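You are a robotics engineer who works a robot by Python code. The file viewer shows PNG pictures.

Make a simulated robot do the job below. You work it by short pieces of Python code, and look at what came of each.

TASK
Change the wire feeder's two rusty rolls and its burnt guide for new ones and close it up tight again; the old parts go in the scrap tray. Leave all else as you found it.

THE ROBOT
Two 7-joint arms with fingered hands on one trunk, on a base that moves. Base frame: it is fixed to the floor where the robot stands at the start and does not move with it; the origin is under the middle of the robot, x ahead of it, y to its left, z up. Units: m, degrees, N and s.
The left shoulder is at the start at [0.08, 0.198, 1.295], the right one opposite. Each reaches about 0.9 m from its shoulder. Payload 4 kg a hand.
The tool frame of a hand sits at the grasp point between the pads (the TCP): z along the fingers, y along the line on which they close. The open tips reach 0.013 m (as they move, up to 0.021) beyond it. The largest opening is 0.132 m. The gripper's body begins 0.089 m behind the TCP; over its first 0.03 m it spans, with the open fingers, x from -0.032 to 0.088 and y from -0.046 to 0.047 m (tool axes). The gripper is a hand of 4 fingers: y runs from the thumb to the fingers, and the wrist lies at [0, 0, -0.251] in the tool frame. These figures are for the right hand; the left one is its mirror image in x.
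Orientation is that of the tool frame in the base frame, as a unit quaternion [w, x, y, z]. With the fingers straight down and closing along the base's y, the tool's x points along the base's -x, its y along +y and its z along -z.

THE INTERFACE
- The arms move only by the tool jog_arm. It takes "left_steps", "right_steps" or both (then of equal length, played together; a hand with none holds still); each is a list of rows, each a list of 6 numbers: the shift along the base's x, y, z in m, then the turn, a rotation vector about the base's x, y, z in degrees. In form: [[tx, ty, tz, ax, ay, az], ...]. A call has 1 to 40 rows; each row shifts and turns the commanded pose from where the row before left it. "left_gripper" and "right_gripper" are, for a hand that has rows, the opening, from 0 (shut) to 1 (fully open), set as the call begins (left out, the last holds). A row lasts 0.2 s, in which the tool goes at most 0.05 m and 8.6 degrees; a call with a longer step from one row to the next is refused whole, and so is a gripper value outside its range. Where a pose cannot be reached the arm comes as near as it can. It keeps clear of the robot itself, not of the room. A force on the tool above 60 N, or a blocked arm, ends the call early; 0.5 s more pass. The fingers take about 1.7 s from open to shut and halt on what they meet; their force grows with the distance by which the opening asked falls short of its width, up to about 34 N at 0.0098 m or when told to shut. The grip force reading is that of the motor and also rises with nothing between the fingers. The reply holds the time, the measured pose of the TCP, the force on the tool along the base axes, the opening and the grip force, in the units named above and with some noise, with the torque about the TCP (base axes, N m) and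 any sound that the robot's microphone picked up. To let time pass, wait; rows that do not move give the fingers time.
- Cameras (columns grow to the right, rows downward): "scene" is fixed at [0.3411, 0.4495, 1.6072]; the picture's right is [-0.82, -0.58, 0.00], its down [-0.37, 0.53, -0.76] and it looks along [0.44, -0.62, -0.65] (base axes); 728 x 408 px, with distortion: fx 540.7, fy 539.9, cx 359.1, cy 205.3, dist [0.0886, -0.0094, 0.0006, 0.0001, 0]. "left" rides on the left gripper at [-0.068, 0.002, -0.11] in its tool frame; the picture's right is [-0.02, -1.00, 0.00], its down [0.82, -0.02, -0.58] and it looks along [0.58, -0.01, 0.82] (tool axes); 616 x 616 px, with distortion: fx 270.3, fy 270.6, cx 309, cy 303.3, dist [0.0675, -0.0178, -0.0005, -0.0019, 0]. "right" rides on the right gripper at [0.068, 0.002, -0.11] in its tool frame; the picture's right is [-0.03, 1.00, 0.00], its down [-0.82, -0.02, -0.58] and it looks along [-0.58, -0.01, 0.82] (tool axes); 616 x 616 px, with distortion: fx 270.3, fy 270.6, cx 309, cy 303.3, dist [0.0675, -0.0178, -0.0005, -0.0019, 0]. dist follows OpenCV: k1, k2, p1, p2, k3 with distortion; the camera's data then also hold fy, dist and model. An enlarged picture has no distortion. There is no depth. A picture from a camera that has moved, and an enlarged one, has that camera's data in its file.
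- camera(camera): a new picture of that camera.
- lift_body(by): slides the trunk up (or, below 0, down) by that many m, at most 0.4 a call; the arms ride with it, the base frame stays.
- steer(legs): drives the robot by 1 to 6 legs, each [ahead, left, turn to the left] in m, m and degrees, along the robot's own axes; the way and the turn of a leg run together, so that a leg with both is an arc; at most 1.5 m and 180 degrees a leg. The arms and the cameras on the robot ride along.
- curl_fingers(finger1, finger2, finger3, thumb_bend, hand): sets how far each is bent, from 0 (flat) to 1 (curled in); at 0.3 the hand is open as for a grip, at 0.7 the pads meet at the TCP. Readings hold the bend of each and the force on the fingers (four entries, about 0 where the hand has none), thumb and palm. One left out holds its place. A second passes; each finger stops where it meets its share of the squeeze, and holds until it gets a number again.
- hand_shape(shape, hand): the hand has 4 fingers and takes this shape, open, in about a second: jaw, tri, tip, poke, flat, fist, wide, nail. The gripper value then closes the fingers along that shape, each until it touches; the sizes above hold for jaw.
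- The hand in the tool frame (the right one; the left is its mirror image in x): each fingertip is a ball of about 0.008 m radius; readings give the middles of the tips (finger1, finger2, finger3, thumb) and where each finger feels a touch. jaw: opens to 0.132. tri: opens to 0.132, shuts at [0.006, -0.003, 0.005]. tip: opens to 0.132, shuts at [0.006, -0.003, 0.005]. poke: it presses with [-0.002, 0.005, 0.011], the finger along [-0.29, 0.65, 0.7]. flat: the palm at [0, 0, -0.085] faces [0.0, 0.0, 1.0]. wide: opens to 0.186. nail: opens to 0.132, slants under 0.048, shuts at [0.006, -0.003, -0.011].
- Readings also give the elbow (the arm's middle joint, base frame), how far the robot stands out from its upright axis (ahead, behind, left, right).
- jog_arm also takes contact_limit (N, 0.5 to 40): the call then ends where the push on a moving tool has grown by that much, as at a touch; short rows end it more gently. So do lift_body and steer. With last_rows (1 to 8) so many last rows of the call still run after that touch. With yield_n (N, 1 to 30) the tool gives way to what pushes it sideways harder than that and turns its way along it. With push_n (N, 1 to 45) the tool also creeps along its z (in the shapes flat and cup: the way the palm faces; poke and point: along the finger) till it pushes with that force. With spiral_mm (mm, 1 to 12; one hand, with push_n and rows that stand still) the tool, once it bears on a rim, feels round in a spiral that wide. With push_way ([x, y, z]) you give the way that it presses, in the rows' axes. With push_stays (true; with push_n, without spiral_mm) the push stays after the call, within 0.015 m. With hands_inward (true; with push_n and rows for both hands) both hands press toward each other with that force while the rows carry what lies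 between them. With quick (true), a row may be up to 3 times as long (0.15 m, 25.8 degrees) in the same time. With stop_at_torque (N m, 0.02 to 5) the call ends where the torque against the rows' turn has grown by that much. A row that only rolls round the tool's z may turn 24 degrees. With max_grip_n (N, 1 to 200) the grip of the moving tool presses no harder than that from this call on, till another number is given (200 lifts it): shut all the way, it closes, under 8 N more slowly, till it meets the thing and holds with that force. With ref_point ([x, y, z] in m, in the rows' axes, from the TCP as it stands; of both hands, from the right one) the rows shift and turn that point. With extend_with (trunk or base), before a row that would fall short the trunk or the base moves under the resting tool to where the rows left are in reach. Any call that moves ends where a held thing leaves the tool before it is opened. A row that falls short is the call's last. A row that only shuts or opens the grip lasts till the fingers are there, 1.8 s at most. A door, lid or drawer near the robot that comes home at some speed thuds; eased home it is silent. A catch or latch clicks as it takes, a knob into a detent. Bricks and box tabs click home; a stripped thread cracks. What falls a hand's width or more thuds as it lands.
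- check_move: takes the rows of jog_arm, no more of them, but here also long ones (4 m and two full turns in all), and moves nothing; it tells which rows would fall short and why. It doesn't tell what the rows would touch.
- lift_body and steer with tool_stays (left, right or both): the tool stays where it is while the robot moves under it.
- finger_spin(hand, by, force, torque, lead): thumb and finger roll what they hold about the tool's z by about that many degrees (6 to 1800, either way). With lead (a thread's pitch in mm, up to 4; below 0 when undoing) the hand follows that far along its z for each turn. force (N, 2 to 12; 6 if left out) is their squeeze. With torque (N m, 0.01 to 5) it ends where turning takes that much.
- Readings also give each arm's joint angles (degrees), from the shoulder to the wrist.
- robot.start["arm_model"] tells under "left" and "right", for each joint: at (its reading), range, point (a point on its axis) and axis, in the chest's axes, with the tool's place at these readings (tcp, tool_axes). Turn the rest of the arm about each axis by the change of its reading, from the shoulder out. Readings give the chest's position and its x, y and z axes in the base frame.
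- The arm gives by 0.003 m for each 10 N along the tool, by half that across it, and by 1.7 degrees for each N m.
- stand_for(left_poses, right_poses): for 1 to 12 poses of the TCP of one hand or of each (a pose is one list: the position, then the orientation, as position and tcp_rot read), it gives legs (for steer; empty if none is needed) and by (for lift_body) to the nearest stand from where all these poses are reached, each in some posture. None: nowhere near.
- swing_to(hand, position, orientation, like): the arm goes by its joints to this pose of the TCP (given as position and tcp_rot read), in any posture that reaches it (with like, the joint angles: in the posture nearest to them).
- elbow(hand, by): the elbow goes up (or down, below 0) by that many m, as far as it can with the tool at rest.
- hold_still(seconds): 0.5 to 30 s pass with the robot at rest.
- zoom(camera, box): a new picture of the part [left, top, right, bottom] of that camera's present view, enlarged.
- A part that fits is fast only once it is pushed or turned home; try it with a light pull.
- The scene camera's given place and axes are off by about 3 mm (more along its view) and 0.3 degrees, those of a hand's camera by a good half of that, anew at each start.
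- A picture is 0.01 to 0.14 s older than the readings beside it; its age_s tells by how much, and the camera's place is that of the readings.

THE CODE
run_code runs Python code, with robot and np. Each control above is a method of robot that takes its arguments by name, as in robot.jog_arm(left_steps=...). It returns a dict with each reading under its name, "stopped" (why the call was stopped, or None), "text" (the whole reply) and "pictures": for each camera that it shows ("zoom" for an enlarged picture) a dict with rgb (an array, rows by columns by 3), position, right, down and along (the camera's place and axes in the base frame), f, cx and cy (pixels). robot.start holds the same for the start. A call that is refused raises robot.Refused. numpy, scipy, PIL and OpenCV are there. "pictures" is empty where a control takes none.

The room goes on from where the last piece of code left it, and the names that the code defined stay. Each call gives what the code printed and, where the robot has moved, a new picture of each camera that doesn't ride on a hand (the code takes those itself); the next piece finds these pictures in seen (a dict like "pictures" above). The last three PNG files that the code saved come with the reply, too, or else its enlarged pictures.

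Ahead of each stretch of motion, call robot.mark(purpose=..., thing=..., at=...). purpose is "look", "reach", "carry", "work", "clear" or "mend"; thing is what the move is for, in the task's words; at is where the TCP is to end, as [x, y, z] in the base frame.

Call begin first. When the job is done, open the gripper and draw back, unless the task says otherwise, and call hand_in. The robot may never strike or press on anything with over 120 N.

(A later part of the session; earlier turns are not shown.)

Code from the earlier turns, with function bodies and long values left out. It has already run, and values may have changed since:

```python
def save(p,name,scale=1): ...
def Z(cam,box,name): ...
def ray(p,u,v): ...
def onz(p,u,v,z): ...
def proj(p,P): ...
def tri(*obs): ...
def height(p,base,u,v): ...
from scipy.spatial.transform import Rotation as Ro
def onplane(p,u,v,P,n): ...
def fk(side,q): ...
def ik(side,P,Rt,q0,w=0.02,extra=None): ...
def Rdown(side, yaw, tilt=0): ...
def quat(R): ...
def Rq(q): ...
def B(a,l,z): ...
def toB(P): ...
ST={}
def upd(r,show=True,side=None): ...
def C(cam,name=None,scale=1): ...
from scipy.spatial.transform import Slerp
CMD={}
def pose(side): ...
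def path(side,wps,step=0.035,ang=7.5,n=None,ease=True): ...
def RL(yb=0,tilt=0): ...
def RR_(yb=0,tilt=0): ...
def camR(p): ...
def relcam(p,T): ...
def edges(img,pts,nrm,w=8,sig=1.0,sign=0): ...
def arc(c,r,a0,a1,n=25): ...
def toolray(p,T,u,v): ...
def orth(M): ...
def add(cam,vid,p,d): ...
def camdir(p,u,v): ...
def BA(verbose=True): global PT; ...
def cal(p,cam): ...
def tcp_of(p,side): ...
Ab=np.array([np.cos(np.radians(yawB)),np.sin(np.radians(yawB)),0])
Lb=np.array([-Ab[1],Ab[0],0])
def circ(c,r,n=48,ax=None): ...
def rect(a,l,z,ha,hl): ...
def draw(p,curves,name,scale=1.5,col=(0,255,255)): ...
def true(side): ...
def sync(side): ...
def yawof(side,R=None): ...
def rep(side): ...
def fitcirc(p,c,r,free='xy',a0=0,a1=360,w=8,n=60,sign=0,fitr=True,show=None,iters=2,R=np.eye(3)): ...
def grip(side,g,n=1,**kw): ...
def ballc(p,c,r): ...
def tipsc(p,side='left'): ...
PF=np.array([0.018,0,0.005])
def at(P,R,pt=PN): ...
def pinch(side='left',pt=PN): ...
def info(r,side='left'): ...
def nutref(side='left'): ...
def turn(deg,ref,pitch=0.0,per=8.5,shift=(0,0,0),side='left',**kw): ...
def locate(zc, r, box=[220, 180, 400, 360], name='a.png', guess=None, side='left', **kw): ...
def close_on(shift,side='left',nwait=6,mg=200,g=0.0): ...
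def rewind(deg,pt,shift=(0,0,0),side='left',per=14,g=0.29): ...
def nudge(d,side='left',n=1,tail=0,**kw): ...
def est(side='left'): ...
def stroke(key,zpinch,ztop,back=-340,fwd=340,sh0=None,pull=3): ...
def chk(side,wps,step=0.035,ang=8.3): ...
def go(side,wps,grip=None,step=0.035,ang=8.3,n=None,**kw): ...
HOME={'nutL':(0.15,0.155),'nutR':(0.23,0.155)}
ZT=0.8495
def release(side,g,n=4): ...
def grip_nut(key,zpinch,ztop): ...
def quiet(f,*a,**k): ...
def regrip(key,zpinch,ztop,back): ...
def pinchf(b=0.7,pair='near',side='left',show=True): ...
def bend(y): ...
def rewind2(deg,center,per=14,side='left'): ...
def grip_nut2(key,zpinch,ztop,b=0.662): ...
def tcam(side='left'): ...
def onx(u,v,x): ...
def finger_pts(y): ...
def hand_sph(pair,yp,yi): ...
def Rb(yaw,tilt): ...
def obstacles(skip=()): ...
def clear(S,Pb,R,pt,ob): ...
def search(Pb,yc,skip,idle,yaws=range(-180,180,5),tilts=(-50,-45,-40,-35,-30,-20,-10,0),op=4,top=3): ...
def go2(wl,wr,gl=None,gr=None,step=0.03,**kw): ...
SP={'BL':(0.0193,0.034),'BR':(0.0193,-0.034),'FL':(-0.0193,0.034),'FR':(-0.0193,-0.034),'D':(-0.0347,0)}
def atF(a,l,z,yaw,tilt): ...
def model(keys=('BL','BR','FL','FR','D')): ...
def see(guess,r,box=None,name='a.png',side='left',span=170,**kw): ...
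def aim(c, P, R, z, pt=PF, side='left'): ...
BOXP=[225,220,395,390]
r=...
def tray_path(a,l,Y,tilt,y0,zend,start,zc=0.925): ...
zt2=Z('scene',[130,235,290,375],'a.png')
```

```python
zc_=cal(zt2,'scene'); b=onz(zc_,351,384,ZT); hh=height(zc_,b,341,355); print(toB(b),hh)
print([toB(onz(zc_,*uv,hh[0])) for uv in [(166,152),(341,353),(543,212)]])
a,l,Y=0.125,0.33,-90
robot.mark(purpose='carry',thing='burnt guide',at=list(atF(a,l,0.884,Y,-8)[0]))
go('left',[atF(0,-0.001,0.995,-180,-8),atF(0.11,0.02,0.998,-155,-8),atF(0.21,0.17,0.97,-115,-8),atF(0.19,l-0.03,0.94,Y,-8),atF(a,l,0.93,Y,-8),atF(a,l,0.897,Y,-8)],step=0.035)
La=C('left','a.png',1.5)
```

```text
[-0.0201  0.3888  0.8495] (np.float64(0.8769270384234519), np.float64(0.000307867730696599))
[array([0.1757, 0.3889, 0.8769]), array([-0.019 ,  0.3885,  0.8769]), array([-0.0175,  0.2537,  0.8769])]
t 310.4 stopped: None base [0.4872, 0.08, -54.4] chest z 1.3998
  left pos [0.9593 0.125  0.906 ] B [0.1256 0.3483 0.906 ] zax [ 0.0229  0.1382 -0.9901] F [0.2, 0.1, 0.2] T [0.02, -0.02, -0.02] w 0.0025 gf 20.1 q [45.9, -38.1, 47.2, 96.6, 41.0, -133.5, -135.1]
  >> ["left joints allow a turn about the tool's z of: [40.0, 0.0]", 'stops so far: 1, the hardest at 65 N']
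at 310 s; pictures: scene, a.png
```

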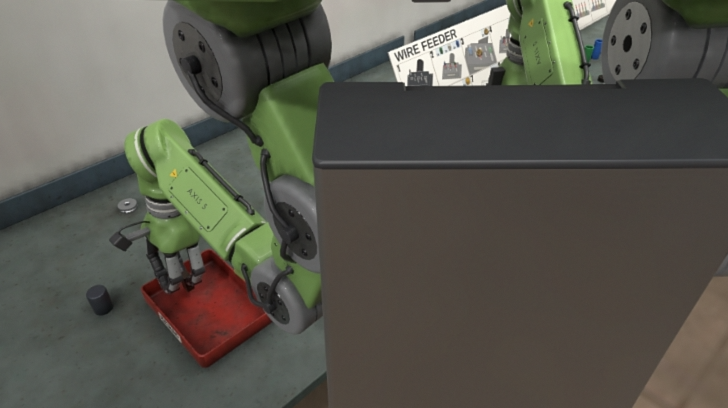

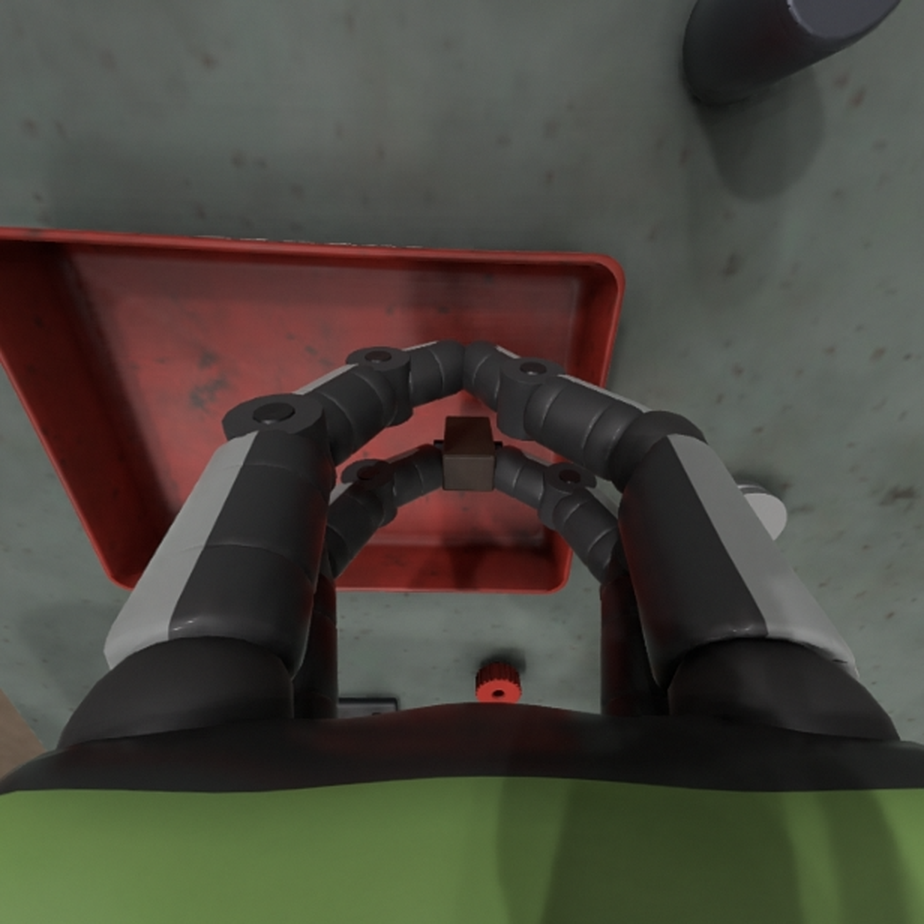

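```python
r=nudge(0.008*Ab+[0,0,-0.02],n=6,contact_limit=2); print(toB(pinch(pt=PF)))
robot.mark(purpose='clear',thing='burnt guide',at=list(atF(0.135,0.33,0.92,-90,-8)[0]))
r=upd(robot.jog_arm(left_steps=[[0]*6],left_gripper=0.22),False)
CMD['left']=est()
Z('left',BOXP,'b.png')
robot.mark(purpose='reach',thing='cap of the front rusty roll',at=list(atF(*SP['FL'],0.941,-140,-35)[0]))
go('left',[atF(0.133,0.33,0.912,-90,-8),atF(0.19,0.28,0.935,-95,-10),atF(0.2,0.15,0.965,-110,-18),atF(0.09,0.04,0.995,-130,-29),atF(0.0,0.036,0.985,-139,-34),atF(*SP['FL'],0.966,-140,-35)],step=0.035,grip=0.24)
c,P,R,V=see(B(*SP['FL'],0.931),0.018,name='a.png',span=200)
C('right','c.png',1.5);
```

```text
t 312.3 stopped: stopped in row 6 (left hand): the force on the tool changed by as much as was asked; the commanded pose now lies on the row's line, as far along as the tool got base [0.4872, 0.08, -54.4] chest z 1.3997
  left pos [0.9661 0.1249 0.8901] B [0.1323 0.3495 0.8901] zax [ 0.0214  0.1369 -0.9904] F [0.1, -0.1, -0.9] T [-0.03, 0.03, 0.01] w 0.0029 gf 19.7 q [46.0, -35.8, 44.5, 94.8, 38.7, -129.9, -137.3]
  >> ["left joints allow a turn about the tool's z of: [40.0, -60.0]", 'stops so far: 1, the hardest at 65 N', "stopped in row 6 (left hand): the force on the tool changed by as much as was asked; the commanded pose now lies on the row's line, as far along as the tool got"]
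[0.1313 0.3327 0.8831]
t 317.0 stopped: None base [0.4872, 0.08, -54.4] chest z 1.4192
  left pos [ 0.7706 -0.1544  0.9802] B [-0.0084  0.0389  0.9802] zax [ 0.5025  0.2784 -0.8185] F [-0.3, -0.5, -0.2] T [0.01, 0.03, -0.03] w 0.0316 gf 0.0 q [-43.9, -34.8, 79.4, 52.2, 37.2, -157.1, -83.3]
  >> ["left joints allow a turn about the tool's z of: [90.0, -260.0]", 'stops so far: 1, the hardest at 65 N']
  circle B [-0.0172  0.0333  0.931 ] r 0.0182 res 0.00007  minus far pinch (B axes) [-0.0005  0.0017 -0.0338]
at 317 s; pictures: scene, b.png, a.png, c.png
```

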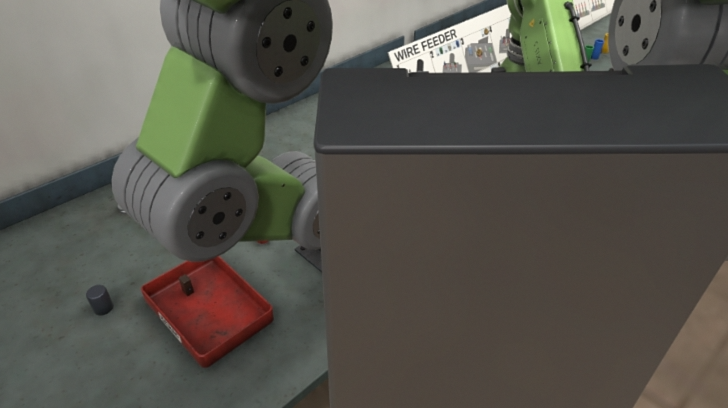

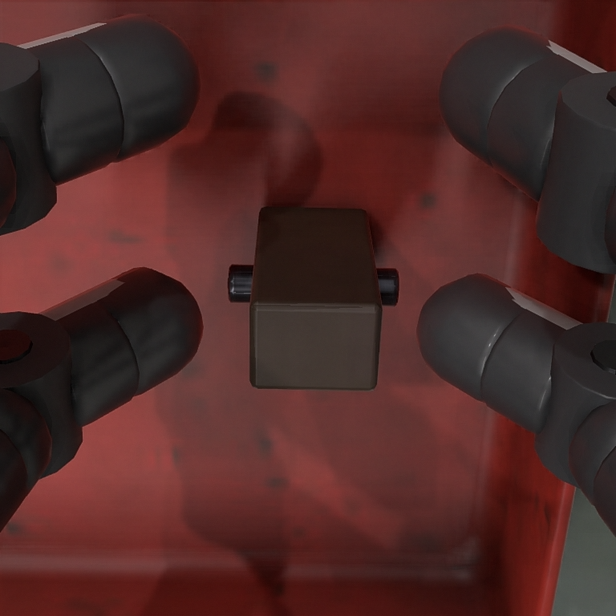

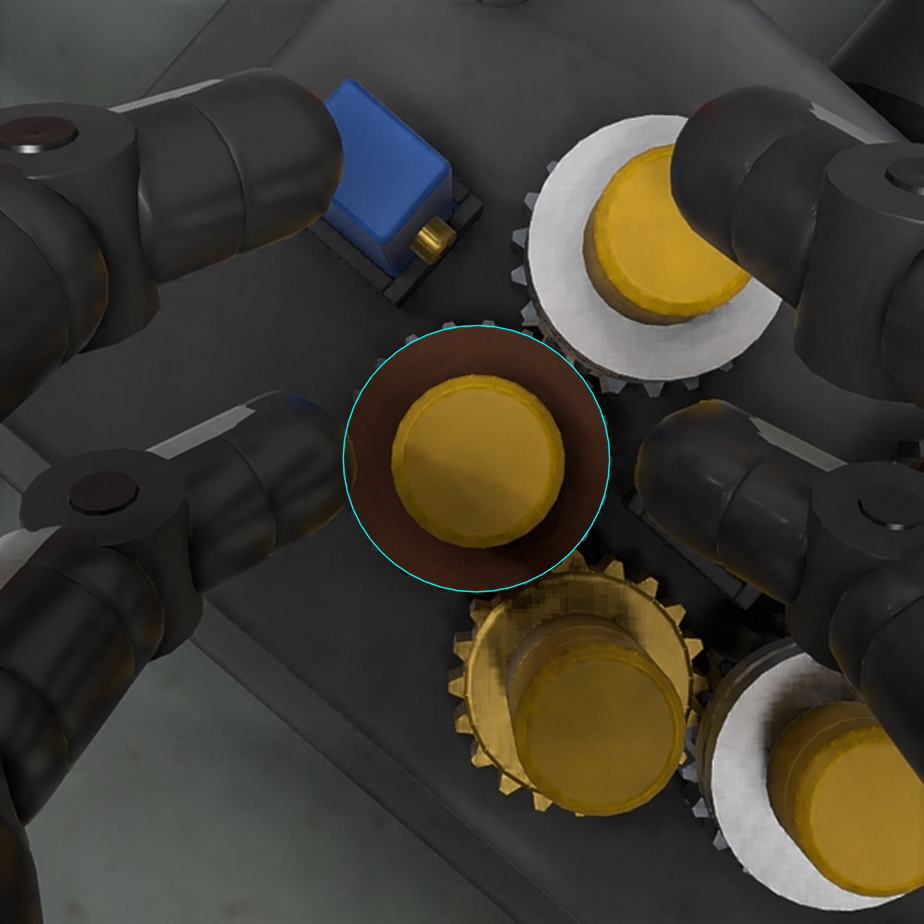

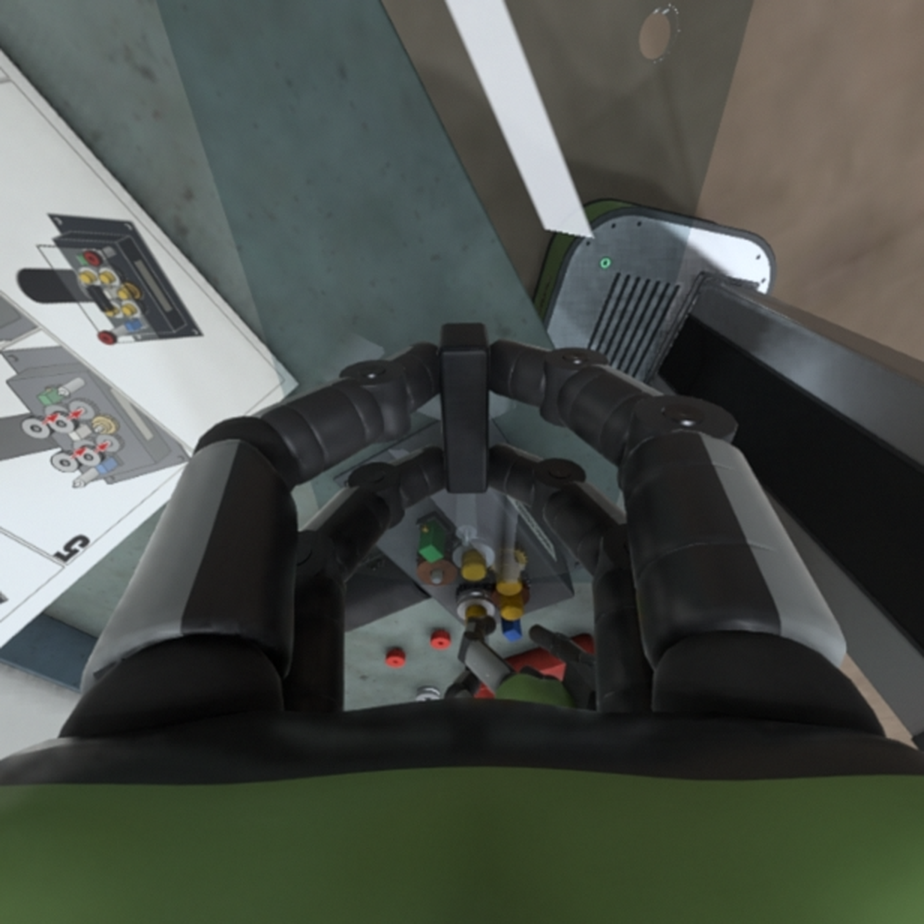

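```python
d=aim(c,P,R,0.9412)*[0.7,0.7,1]; print(d)
nudge(d,n=4,tail=1,contact_limit=5)
c,P,R,V=see(B(*SP['FL'],0.9452),0.0106,name='a.png',w=8)
dd=toB(c)-toB(P+R@PF)
if np.hypot(*dd[:2])<0.0025:
    r=close_on((0,0,0),nwait=9,mg=22); print(toB(pinch(pt=PF)))
    CAPREF2=Z('left',BOXP,'b.png')
    robot.mark(purpose='work',thing='cap of the front rusty roll',at=list(pose('left')[0]+[0,0,0.02]))
    r=nudge((0,0,0.02),n=6,contact_limit=16); info(r); print(toB(pinch(pt=PF)))
    Z('left',BOXP,'c.png')
```

```text
[-0.0001  0.0013 -0.0241]
t 318.3 stopped: None base [0.4872, 0.08, -54.4] chest z 1.4192
  left pos [ 0.7688 -0.1519  0.9575] B [-0.0106  0.041   0.9575] zax [ 0.4985  0.28   -0.8204] F [-0.3, -0.1, -0.1] T [-0.03, 0.02, 0.03] w 0.0316 gf 0.1 q [-43.8, -32.8, 73.7, 53.9, 33.8, -152.4, -86.2]
  >> ["left joints allow a turn about the tool's z of: [90.0, -260.0]", 'stops so far: 1, the hardest at 65 N']
  circle B [-0.0181  0.0332  0.9452] r 0.0108 res 0.00003  minus far pinch (B axes) [ 0.     -0.0002  0.0036]
t 321.7 stopped: None base [0.4872, 0.08, -54.4] chest z 1.4192
  left pos [ 0.7692 -0.1514  0.9572] B [-0.0103  0.0416  0.9572] zax [ 0.5     0.2803 -0.8194] F [0.3, -1.0, -1.7] T [0.0, -0.06, 0.02] w 0.0065 gf 21.3 q [-43.8, -32.8, 73.6, 54.0, 33.7, -152.4, -86.2]
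  w 0.0065 gf 21.3 ff [0.1, 18.6, 18.7, 0.0, 0.1, 0.0] bend [0.72, 0.66, 0.66, 0.71] meanF [0.5, 0.28, -0.46] F [0.3, -1.0, -1.7] T [0.0, -0.06, 0.02]
  tips [[-0.018, 0.0053, 0.0036], [0.018, 0.0161, 0.004], [0.017, -0.0152, 0.0037], [-0.018, -0.0053, 0.0036]] touch [None, [0.0187, 0.0115, 0.0048], [0.0186, -0.0109, 0.0039], None]
[-0.0177  0.0339  0.9413]
t 323.8 stopped: None base [0.4872, 0.08, -54.4] chest z 1.4192
  left pos [ 0.7689 -0.1519  0.9752] B [-0.0105  0.0411  0.9752] zax [ 0.499   0.2782 -0.8207] F [-0.5, 1.3, -0.8] T [-0.01, -0.01, 0.04] w 0.0065 gf 22.2 q [-43.9, -35.2, 78.9, 52.7, 36.7, -156.1, -83.8]
  >> ["left joints allow a turn about the tool's z of: [90.0, -260.0]", 'heard: pop', 'stops so far: 1, the hardest at 65 N']
  w 0.0065 gf 22.2 ff [0.0, 19.3, 19.3, 0.1, 0.1, 0.0] bend [0.72, 0.66, 0.66, 0.71] meanF None F [-0.5, 1.3, -0.8] T [-0.01, -0.01, 0.04]
  tips [[-0.018, 0.0053, 0.0036], [0.0182, 0.015, 0.0035], [0.017, -0.0152, 0.0037], [-0.018, -0.0053, 0.0036]] touch [None, [0.0181, 0.0107, 0.0034], [0.0178, -0.011, 0.0039], None]
[-0.0196  0.0338  0.9607]
at 324 s; pictures: scene, a.png, b.png, c.png
```

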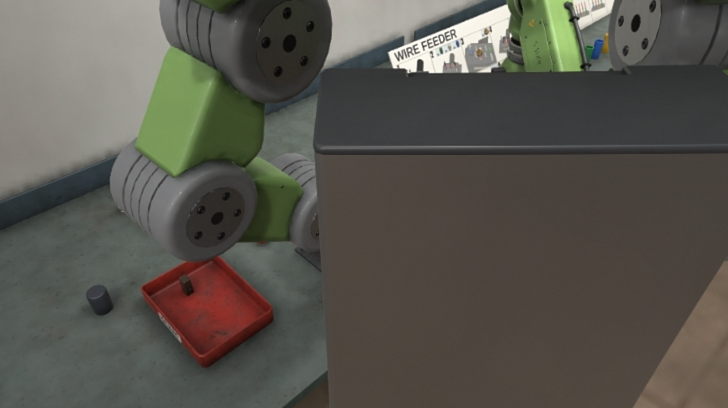

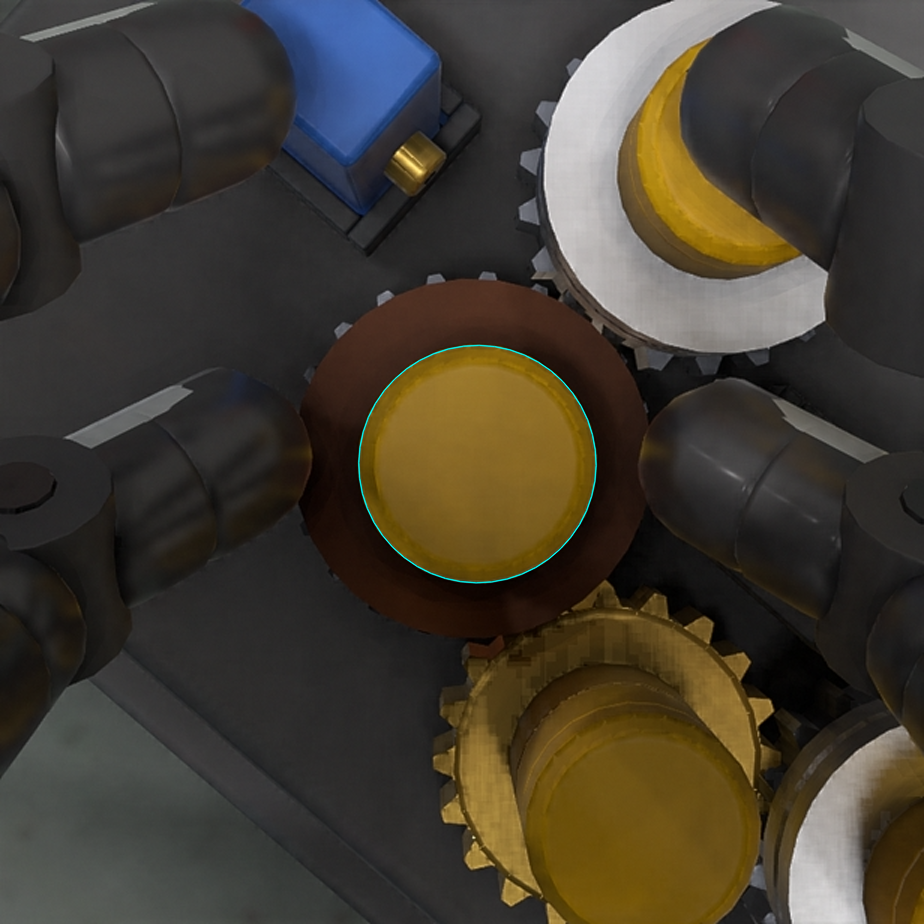

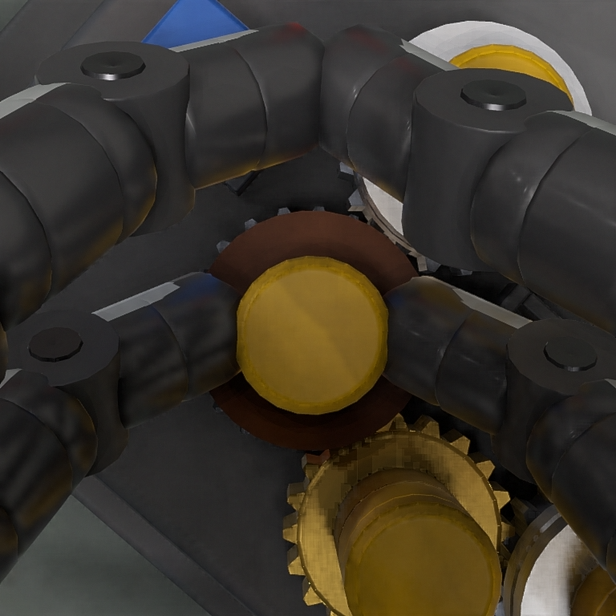

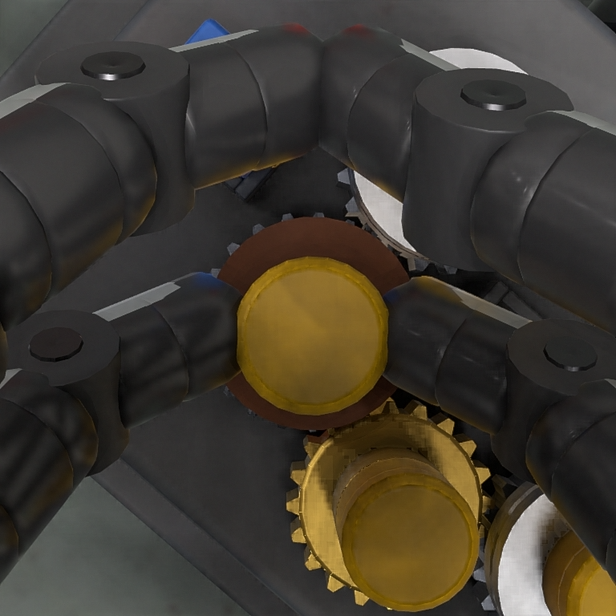

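```python
RB=np.column_stack([Ab,Lb,[0,0,1]])
EXTRA={'nutL':(*HOME['nutL'],0.0135,0.866),'nutR':(*HOME['nutR'],0.0135,0.866),'capBRt':(*HOME['capBR'],0.011,0.866),'roll2':(0.2566,0.2803,0.018,0.862),'roll1':(0.42,0.298,0.018,0.862),'darkcyl':(0.225,0.45,0.018,0.90),'oldguide':(0.132,0.332,0.014,0.888)}
GONE={'capFL','capBR','guideC','nozC'}
def obs_all(skip=()):
    cy,bx=obstacles(set(skip)|GONE); cy.update({k:v for k,v in EXTRA.items() if k not in skip})
    bx.update({'trayR':(0.078,0.255,0.098,0.002,0.879),'trayL':(0.078,0.388,0.098,0.002,0.879),'trayF':(0.174,0.321,0.002,0.068,0.879),'trayN':(-0.018,0.321,0.002,0.068,0.879),'plate':(0,0,0.082,0.128,0.856)})
    return cy,bx
def pathclear(wps,S,skip=(),held=None,start=None):
    P,R=start or CMD['left']; ob=obs_all(skip); out=[]
    if held is not None: S=np.vstack([S,held])
    for k,(P1,R1) in enumerate(wps):
        sl=Slerp([0,1],Ro.from_matrix([R,R1])); best=(1,'')
        for s in np.linspace(0,1,13)[1:]:
            d=clear(S,toB(P+(P1-P)*s),RB.T@sl(s).as_matrix(),np.zeros(3),ob)
            if d[0]<best[0]: best=d
        out.append((round(float(best[0])*1000,1),best[1])); P,R=P1,R1
    return out
CMD['left']=est()
a,l,Y,TL_=0.245,0.078,-135,-35
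wps=[atF(-0.005,0.034,0.978,-140,-35),atF(0.10,0.035,0.985,-138,-35),atF(0.21,0.068,0.96,Y,TL_),atF(a,l,0.915,Y,TL_),atF(a,l,0.872,Y,TL_)]
print(pathclear(wps+[atF(a,l,0.86,Y,TL_)],hand_sph('far',23,23)))
robot.mark(purpose='carry',thing='cap of the front rusty roll',at=list(atF(a,l,0.86,Y,TL_)[0]))
go('left',wps,step=0.03)
r=nudge((0,0,-0.018),n=8,contact_limit=2); print(toB(pinch(pt=PF)))
robot.mark(purpose='clear',thing='cap of the front rusty roll',at=list(atF(a,l,0.9,Y,TL_)[0]))
r=upd(robot.jog_arm(left_steps=[[0]*6],left_gripper=0.24),False); info(r)
c,P,R,V=see(B(a,l,ZT+0.0145),0.0106,name='a.png'); HOME['capFL']=tuple(toB(c)[:2]); EXTRA['capFLt']=(*HOME['capFL'],0.011,0.866)
```

```text
[(16.0, 'capBL'), (23.4, 'studL'), (41.8, 'studL'), (57.5, 'table'), (14.5, 'table'), (2.5, 'table')]
t 329.5 stopped: None base [0.4872, 0.08, -54.4] chest z 1.4176
  left pos [ 1.0366 -0.1528  0.8877] B [0.2527 0.0895 0.8877] zax [ 0.4739  0.3225 -0.8194] F [0.2, -0.3, 0.3] T [-0.01, 0.02, 0.01] w 0.0065 gf 22.2 q [-4.0, -2.2, 38.6, 52.2, 0.7, -110.2, -141.6]
  >> ["left joints allow a turn about the tool's z of: [30.0, -310.0]", 'stops so far: 1, the hardest at 65 N']
t 331.7 stopped: stopped in row 8 (left hand): the force on the tool changed by as much as was asked; the commanded pose now lies on the row's line, as far along as the tool got base [0.4872, 0.08, -54.4] chest z 1.4176
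  left pos [ 1.0368 -0.1558  0.8743] B [0.2535 0.0866 0.8743] zax [ 0.4737  0.3239 -0.819 ] F [-0.1, 0.5, 0.3] T [-0.01, 0.0, 0.0] w 0.0066 gf 22.1 q [-4.0, -0.9, 36.9, 50.7, -0.4, -107.7, -141.7]
  >> ["left joints allow a turn about the tool's z of: [30.0, -310.0]", 'stops so far: 1, the hardest at 65 N', "stopped in row 8 (left hand): the force on the tool changed by as much as was asked; the commanded pose now lies on the row's line, as far along as the tool got"]
[0.2446 0.079  0.8601]
  w 0.0323 gf 0.0 ff [0.0, 0.1, 1.7, 0.0, 0.0, 0.0] bend [0.61, 0.6, 0.59, 0.61] meanF [0.04, 0.06, 1.02] F [-0.3, -0.1, 2.2] T [-0.01, 0.01, 0.02]
  tips [[-0.0181, 0.0241, 0.005], [0.0178, 0.0249, 0.0043], [0.0178, -0.0256, 0.0053], [-0.0175, -0.0247, 0.0066]] touch [None, None, [0.0231, -0.0263, 0.0139], None]
  circle B [0.2452 0.078  0.864 ] r 0.0107 res 0.00003  minus far pinch (B axes) [-0.     -0.0005  0.0045]
at 333 s; pictures: scene, a.png
```

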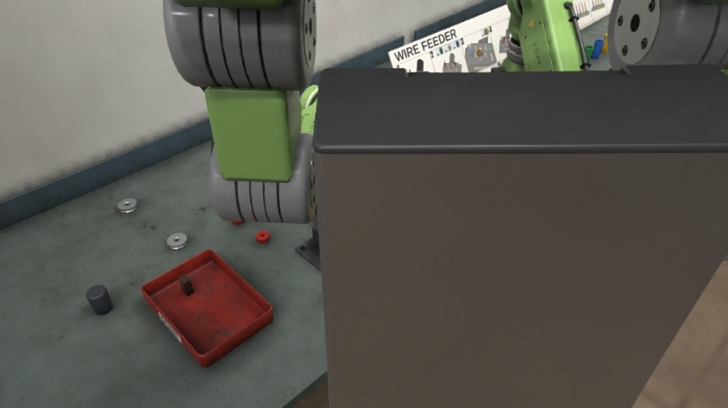

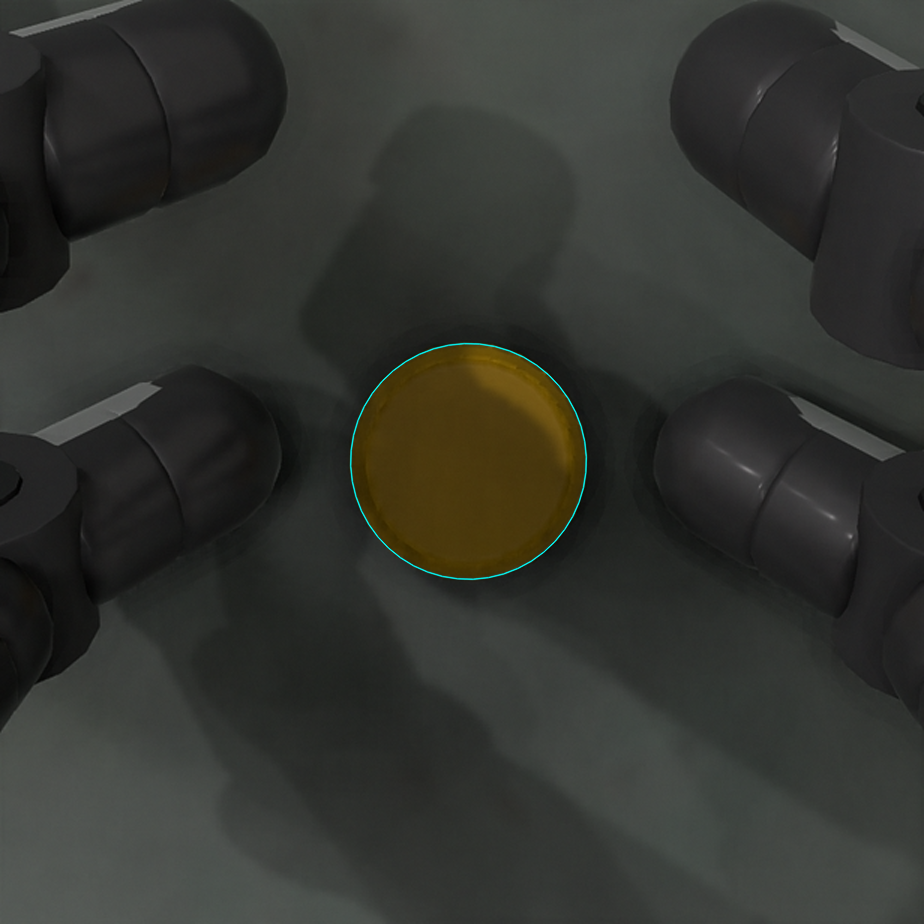

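```python
CMD['left']=est()
YF,TF=-143,-34
wps=[atF(a,l,0.895,Y,TL_),atF(0.21,0.068,0.96,Y,TL_),atF(0.10,0.036,0.985,-139,-35),atF(0.0,0.034,0.98,YF,TF),atF(*SP['FL'],0.957,YF,TF)]
print(pathclear(wps,hand_sph('far',29.5,29.5)))
print(pathclear([atF(*SP['FL'],0.928,YF,TF)],hand_sph('far',29.5,74),start=wps[-1],skip=('rollFL','gearFL')))
robot.mark(purpose='reach',thing='front rusty roll',at=list(atF(*SP['FL'],0.928,YF,TF)[0]))
go('left',wps,step=0.035,grip=0.32)
r=upd(robot.curl_fingers(hand='left',finger1=0.3,thumb_bend=0.3),False); info(r)
c,P,R,V=see(B(*SP['FL'],0.931),0.018,name='a.png',span=200)
C('left','b.png',1.5);
```

```text
[(4.9, 'table'), (30.4, 'capFLt'), (36.0, 'studL'), (19.1, 'studL'), (15.0, 'capBL')]
[(5.5, 'rollBL')]
t 336.3 stopped: None base [0.4872, 0.08, -54.4] chest z 1.4209
  left pos [ 0.7698 -0.1541  0.9715] B [-0.0093  0.0391  0.9715] zax [ 0.5034  0.2488 -0.8275] F [0.5, 0.7, 0.6] T [0.03, 0.01, 0.0] w 0.042 gf 0.0 q [-44.0, -35.3, 76.7, 55.2, 33.4, -152.4, -89.9]
  >> ["left joints allow a turn about the tool's z of: [90.0, -260.0]", 'stops so far: 1, the hardest at 65 N']
  w 0.1047 gf 0.1 ff [0.1, 0.0, 0.0, 0.0, 0.0, 0.0] bend [0.39, 0.57, 0.57, 0.49] meanF [0.04, -0.22, -0.12] F [0.3, -0.4, 0.2] T [0.0, -0.01, -0.01]
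  tips [[-0.0181, 0.0595, 0.0067], [0.0175, 0.0291, 0.0057], [0.0185, -0.0296, 0.0045], [-0.0176, -0.0596, 0.0076]] touch None
  circle B [-0.0189  0.0325  0.931 ] r 0.0182 res 0.00005  minus far pinch (B axes) [ 0.0002  0.001  -0.0268]
at 338 s; pictures: scene, a.png, b.png
```

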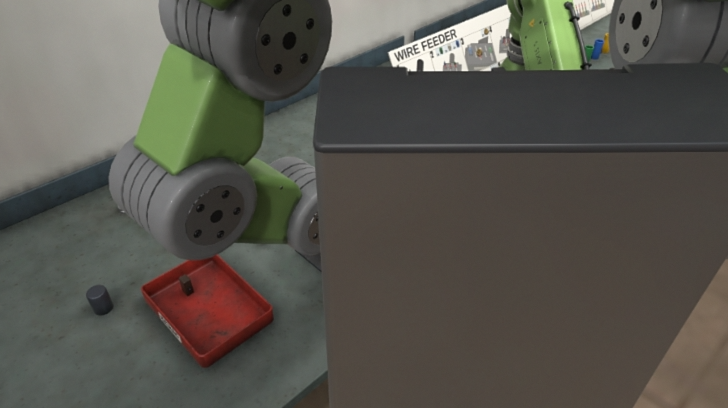

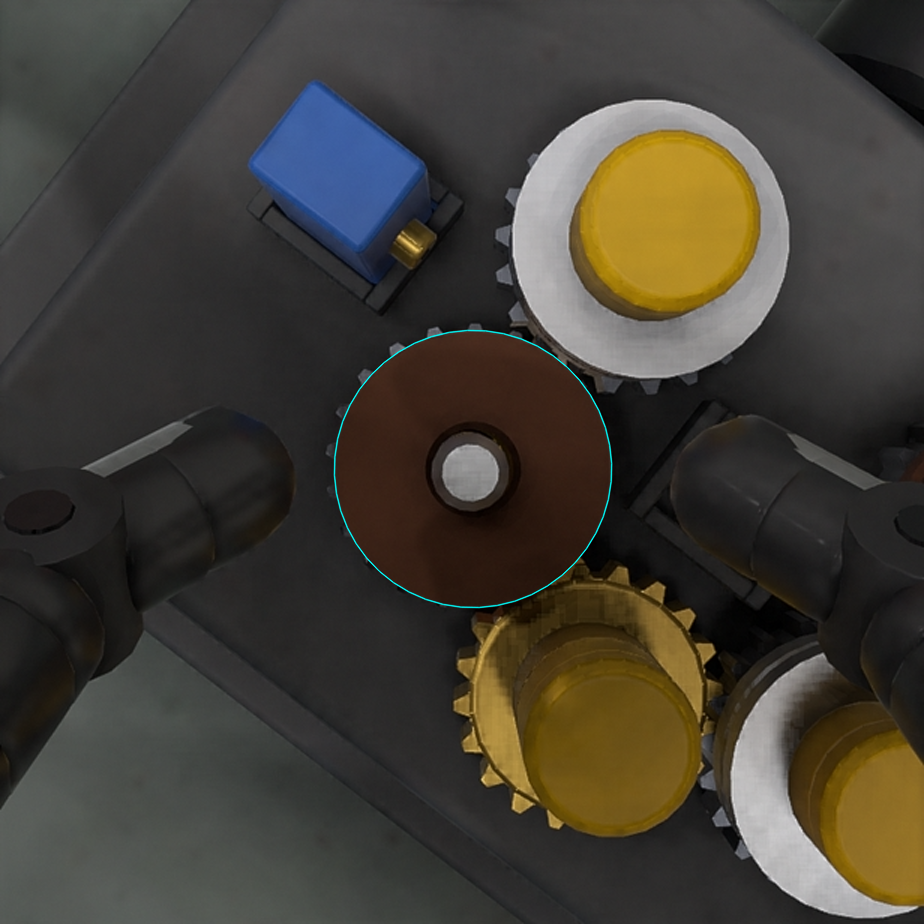

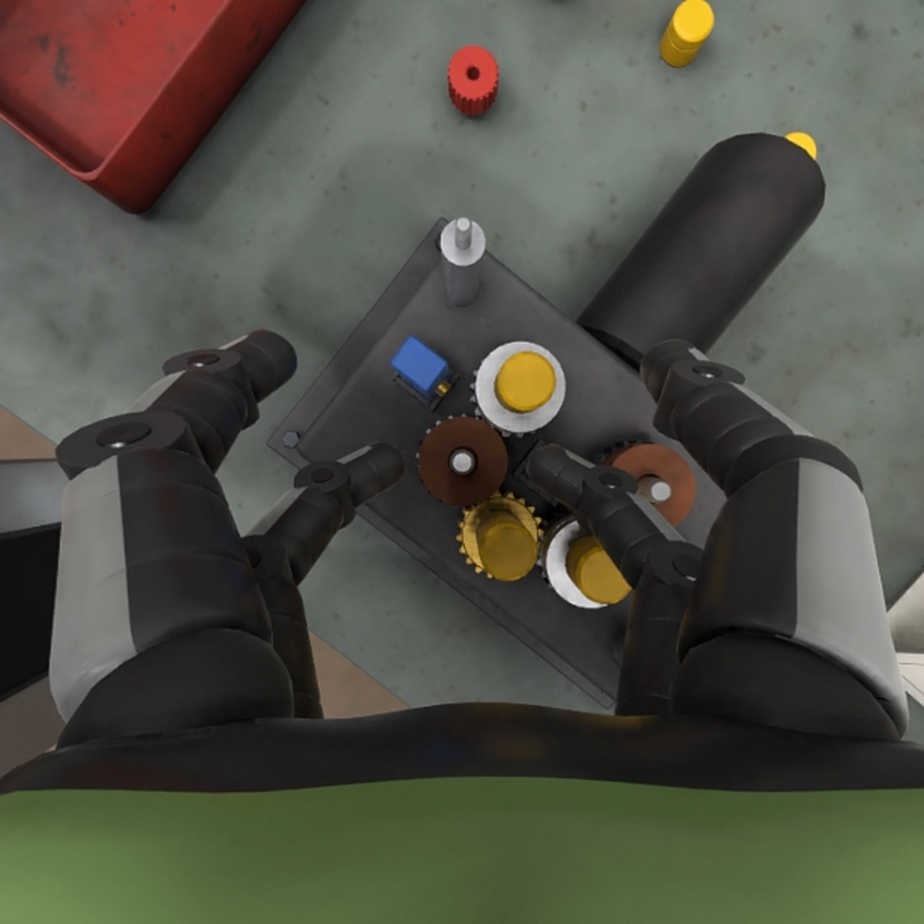

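```python
for yi in (60,67,74): print(yi,pathclear([atF(*SP['FL'],0.928,YF,TF)],hand_sph('far',29.5,yi),start=wps[-1],skip=('rollFL','gearFL')))
d=aim(c,P,R,0.928)*[0.7,0.7,1]; print(d)
r=nudge(d,n=5,tail=1,contact_limit=4); info(r)
c,P,R,V=see(B(*SP['FL'],0.931),0.018,name='a.png',w=8)
W=Z('right',[275,350,375,450],'c.png')
```

```text
60 [(5.5, 'rollBL')]
67 [(5.5, 'rollBL')]
74 [(5.5, 'rollBL')]
[ 0.0003  0.0007 -0.0297]
t 339.2 stopped: None base [0.4872, 0.08, -54.4] chest z 1.4209
  left pos [ 0.7699 -0.1513  0.9435] B [-0.0097  0.0418  0.9435] zax [ 0.4994  0.2505 -0.8294] F [-0.3, 0.6, 0.3] T [-0.01, -0.01, 0.01] w 0.1358 gf 0.3 q [-43.8, -32.7, 70.2, 56.3, 29.0, -146.2, -93.5]
  >> ["left joints allow a turn about the tool's z of: [90.0, -270.0]", 'stops so far: 1, the hardest at 65 N']
  w 0.1358 gf 0.3 ff [0.1, 0.1, 0.4, 0.1, 0.0, 0.1] bend [0.3, 0.57, 0.57, 0.31] meanF None F [-0.3, 0.6, 0.3] T [-0.01, -0.01, 0.01]
  tips [[-0.0183, 0.0742, 0.0046], [0.0175, 0.0291, 0.0057], [0.0185, -0.0296, 0.0045], [-0.0177, -0.0776, 0.0038]] touch None
  circle B [-0.0186  0.0338  0.931 ] r 0.0181 res 0.00003  minus far pinch (B axes) [-0.0002 -0.0005  0.0028]
at 339 s; pictures: scene, a.png, c.png
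```

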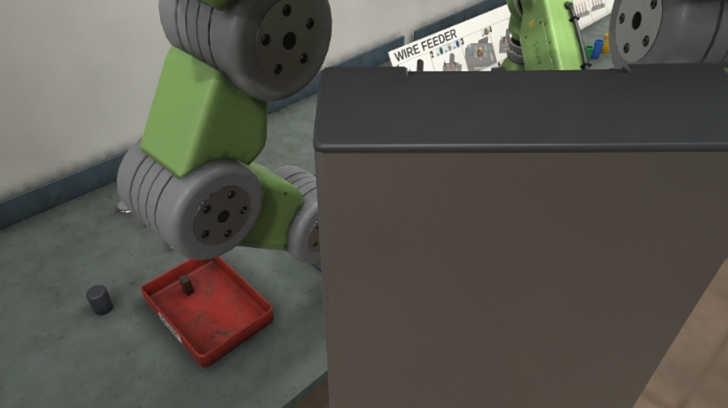

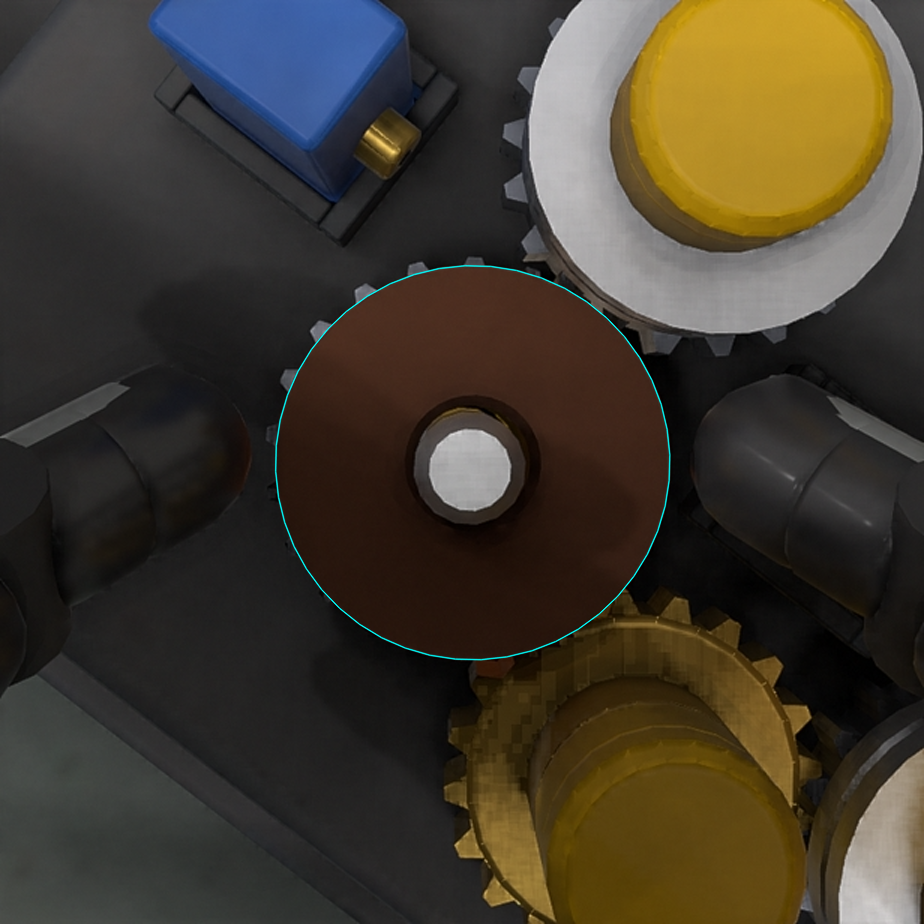

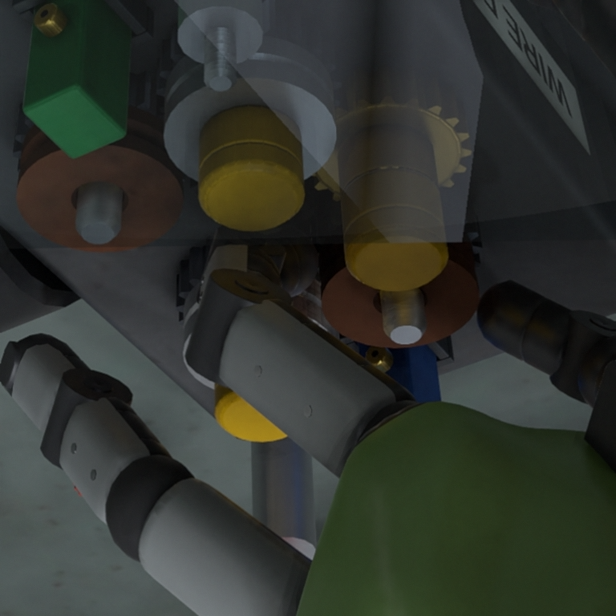

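```python
pinchf(0.632,'far')
r=upd(robot.hold_still(seconds=0.5),False); info(r)
ROLLREF=Z('left',BOXP,'a.png'); print(toB(pinch(pt=PF)))
```

```text
t 340.2 None
  w 0.137 gf 7.5 ff [0.0, 7.0, 7.5, 0.1, 0.0, 0.0] bend [0.3, 0.6, 0.6, 0.31] meanF [0.2, -0.46, 1.2] F [0.2, -1.6, 3.2] T [0.02, 0.05, 0.04]
  tips [[-0.0183, 0.0742, 0.0046], [0.0178, 0.0242, 0.0067], [0.018, -0.024, 0.007], [-0.0174, -0.0777, 0.0042]] touch [None, [0.0186, 0.0182, 0.0056], [0.0195, -0.0197, 0.0064], None]
  w 0.137 gf 8.1 ff [0.0, 7.2, 8.0, 0.0, 0.0, 0.0] bend [0.3, 0.6, 0.6, 0.31] meanF [-0.32, -0.72, 2.55] F [0.2, -1.9, 2.3] T [0.0, 0.08, -0.02]
  tips [[-0.0183, 0.0742, 0.0046], [0.0178, 0.0242, 0.0067], [0.018, -0.024, 0.007], [-0.0174, -0.0777, 0.0042]] touch [None, [0.0192, 0.0178, 0.0069], [0.019, -0.0188, 0.0065], None]
[-0.0196  0.0335  0.9292]
at 341 s; pictures: scene, a.png
```

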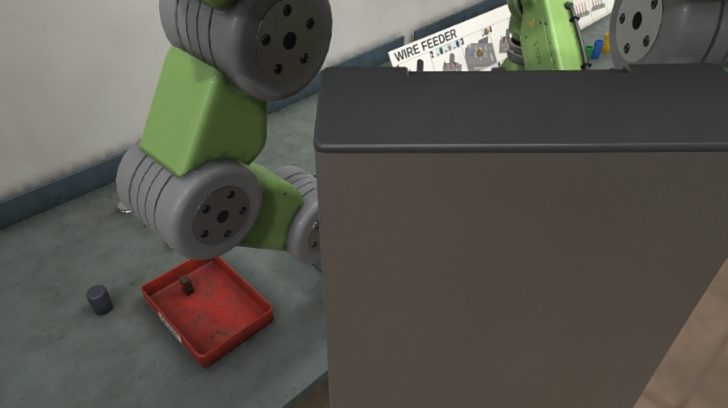

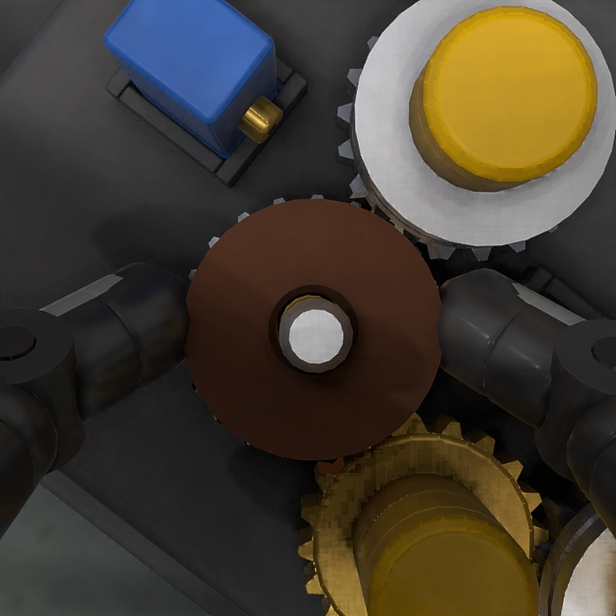

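```python
robot.mark(purpose='work',thing='front rusty roll',at=list(pose('left')[0]+[0,0,0.03]))
r=nudge((-0.0003,-0.0006,0.03),n=8,contact_limit=9); info(r); print(toB(pinch(pt=PF)))
ROLLREF2=Z('left',BOXP,'a.png'); W=Z('right',[275,350,375,450],'c.png')
```

```text
t 342.7 stopped: None base [0.4872, 0.08, -54.4] chest z 1.4209
  left pos [ 0.7692 -0.152   0.9714] B [-0.0102  0.041   0.9714] zax [ 0.5013  0.2504 -0.8283] F [0.4, -0.2, -0.4] T [-0.02, 0.0, -0.01] w 0.137 gf 6.9 q [-44.0, -35.7, 77.0, 55.2, 33.3, -152.0, -90.1]
  >> ["left joints allow a turn about the tool's z of: [90.0, -270.0]", 'stops so far: 1, the hardest at 65 N']
  w 0.137 gf 6.9 ff [0.0, 7.2, 7.1, 0.0, 0.0, 0.0] bend [0.3, 0.6, 0.6, 0.31] meanF None F [0.4, -0.2, -0.4] T [-0.02, 0.0, -0.01]
  tips [[-0.0183, 0.0742, 0.0046], [0.0178, 0.0242, 0.0067], [0.018, -0.024, 0.007], [-0.0174, -0.0777, 0.0042]] touch [None, [0.0189, 0.0183, 0.0057], [0.0184, -0.0189, 0.0059], None]
[-0.0197  0.0333  0.9571]
at 343 s; pictures: scene, a.png, c.png
```

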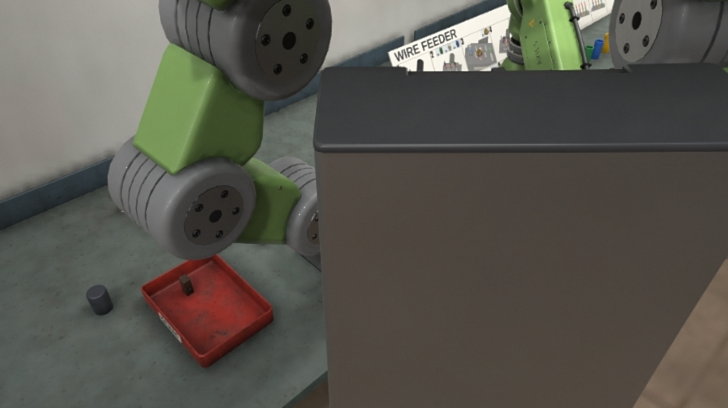

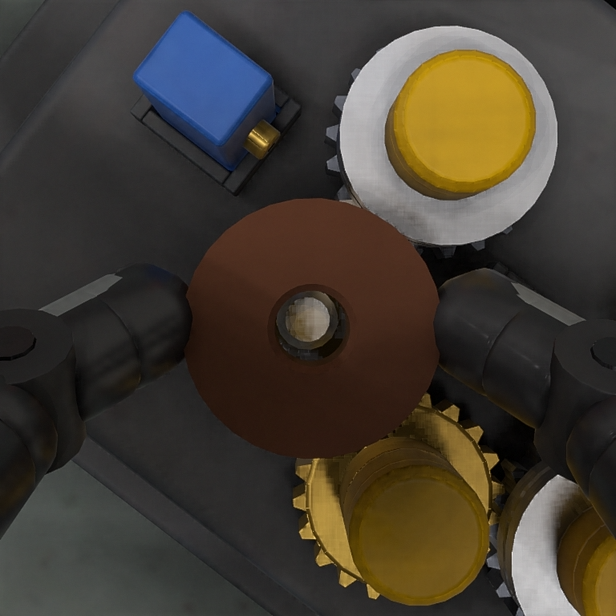

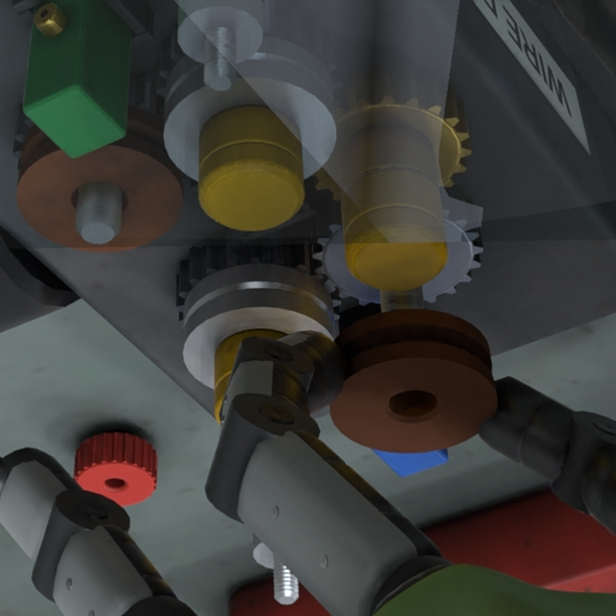

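```python
GONE|={'rollFL'}; CMD['left']=est()
a,l=0.06,0.342
wps=[atF(-0.012,0.033,0.985,YF,TF),atF(0.11,0.03,0.99,-130,TF),atF(0.21,0.18,0.955,-105,TF),atF(0.19,0.32,0.925,-90,TF),atF(a+0.02,l,0.915,-90,TF),atF(a,l,0.90,-90,TF),atF(a,l,0.876,-90,TF)]
held=np.array([[0.018+0.006*np.sin(np.radians(34))+0.012*np.cos(t)*np.cos(np.radians(34)),0.012*np.sin(t),0.005+0.003*np.cos(np.radians(34))-0.012*np.cos(t)*np.sin(np.radians(34)),0.007] for t in np.linspace(0,6.28,8)])
print(pathclear(wps+[atF(a,l,0.864,-90,TF)],hand_sph('far',30,33),held=held)); print(chk('left',wps+[atF(a,l,0.86,-90,TF)]))
robot.mark(purpose='carry',thing='front rusty roll',at=list(atF(a,l,0.863,-90,TF)[0]))
r=upd(robot.curl_fingers(hand='left',finger1=0.55,thumb_bend=0.55),False); info(r)
go('left',wps,step=0.03); info(ST)
C('left','a.png',1.5);
```

```text
[(5.7, 'spFL'), (26.5, 'studL'), (45.6, 'studL'), (32.5, 'oldguide'), (18.6, 'oldguide'), (19.4, 'oldguide'), (6.7, 'oldguide'), (3.6, 'table')]
left hand would fall short: row 18 (row 18: the arm would meet the robot's body; short by 0.02 m and 0.0 degrees; another posture of the arm reaches the last pose; with extend_with the robot looks for a place from which the rows are in reach)
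  w 0.0799 gf 6.5 ff [0.1, 6.5, 6.5, 0.1, 0.0, 0.1] bend [0.43, 0.6, 0.6, 0.55] meanF [-0.03, -0.23, -0.94] F [-0.3, 0.0, -1.2] T [-0.01, -0.04, -0.01]
  tips [[-0.0175, 0.0492, 0.0094], [0.0183, 0.0232, 0.0063], [0.0178, -0.024, 0.0058], [-0.0179, -0.0439, 0.0089]] touch [None, [0.019, 0.0195, 0.0056], [0.0181, -0.0177, 0.0064], None]
Traceback (most recent call last):
  File "code86", line 8, in <module>
    go('left',wps,step=0.03); info(ST)
    ~~^^^^^^^^^^^^^^^^^^^^^^
  File "code45", line 9, in go
    if 'every row is in reach' not in t and not kw.get('extend_with'): raise RuntimeError(t)
                                                                       ^^^^^^^^^^^^^^^^^^^^^
RuntimeError: left hand would fall short: row 21 (row 21: the arm would meet the robot's body; short by 0.018 m and 0.0 degrees; another posture of the arm reaches the last pose; with extend_with the robot looks for a place from which the rows are in reach)
at 344 s; pictures: scene
```

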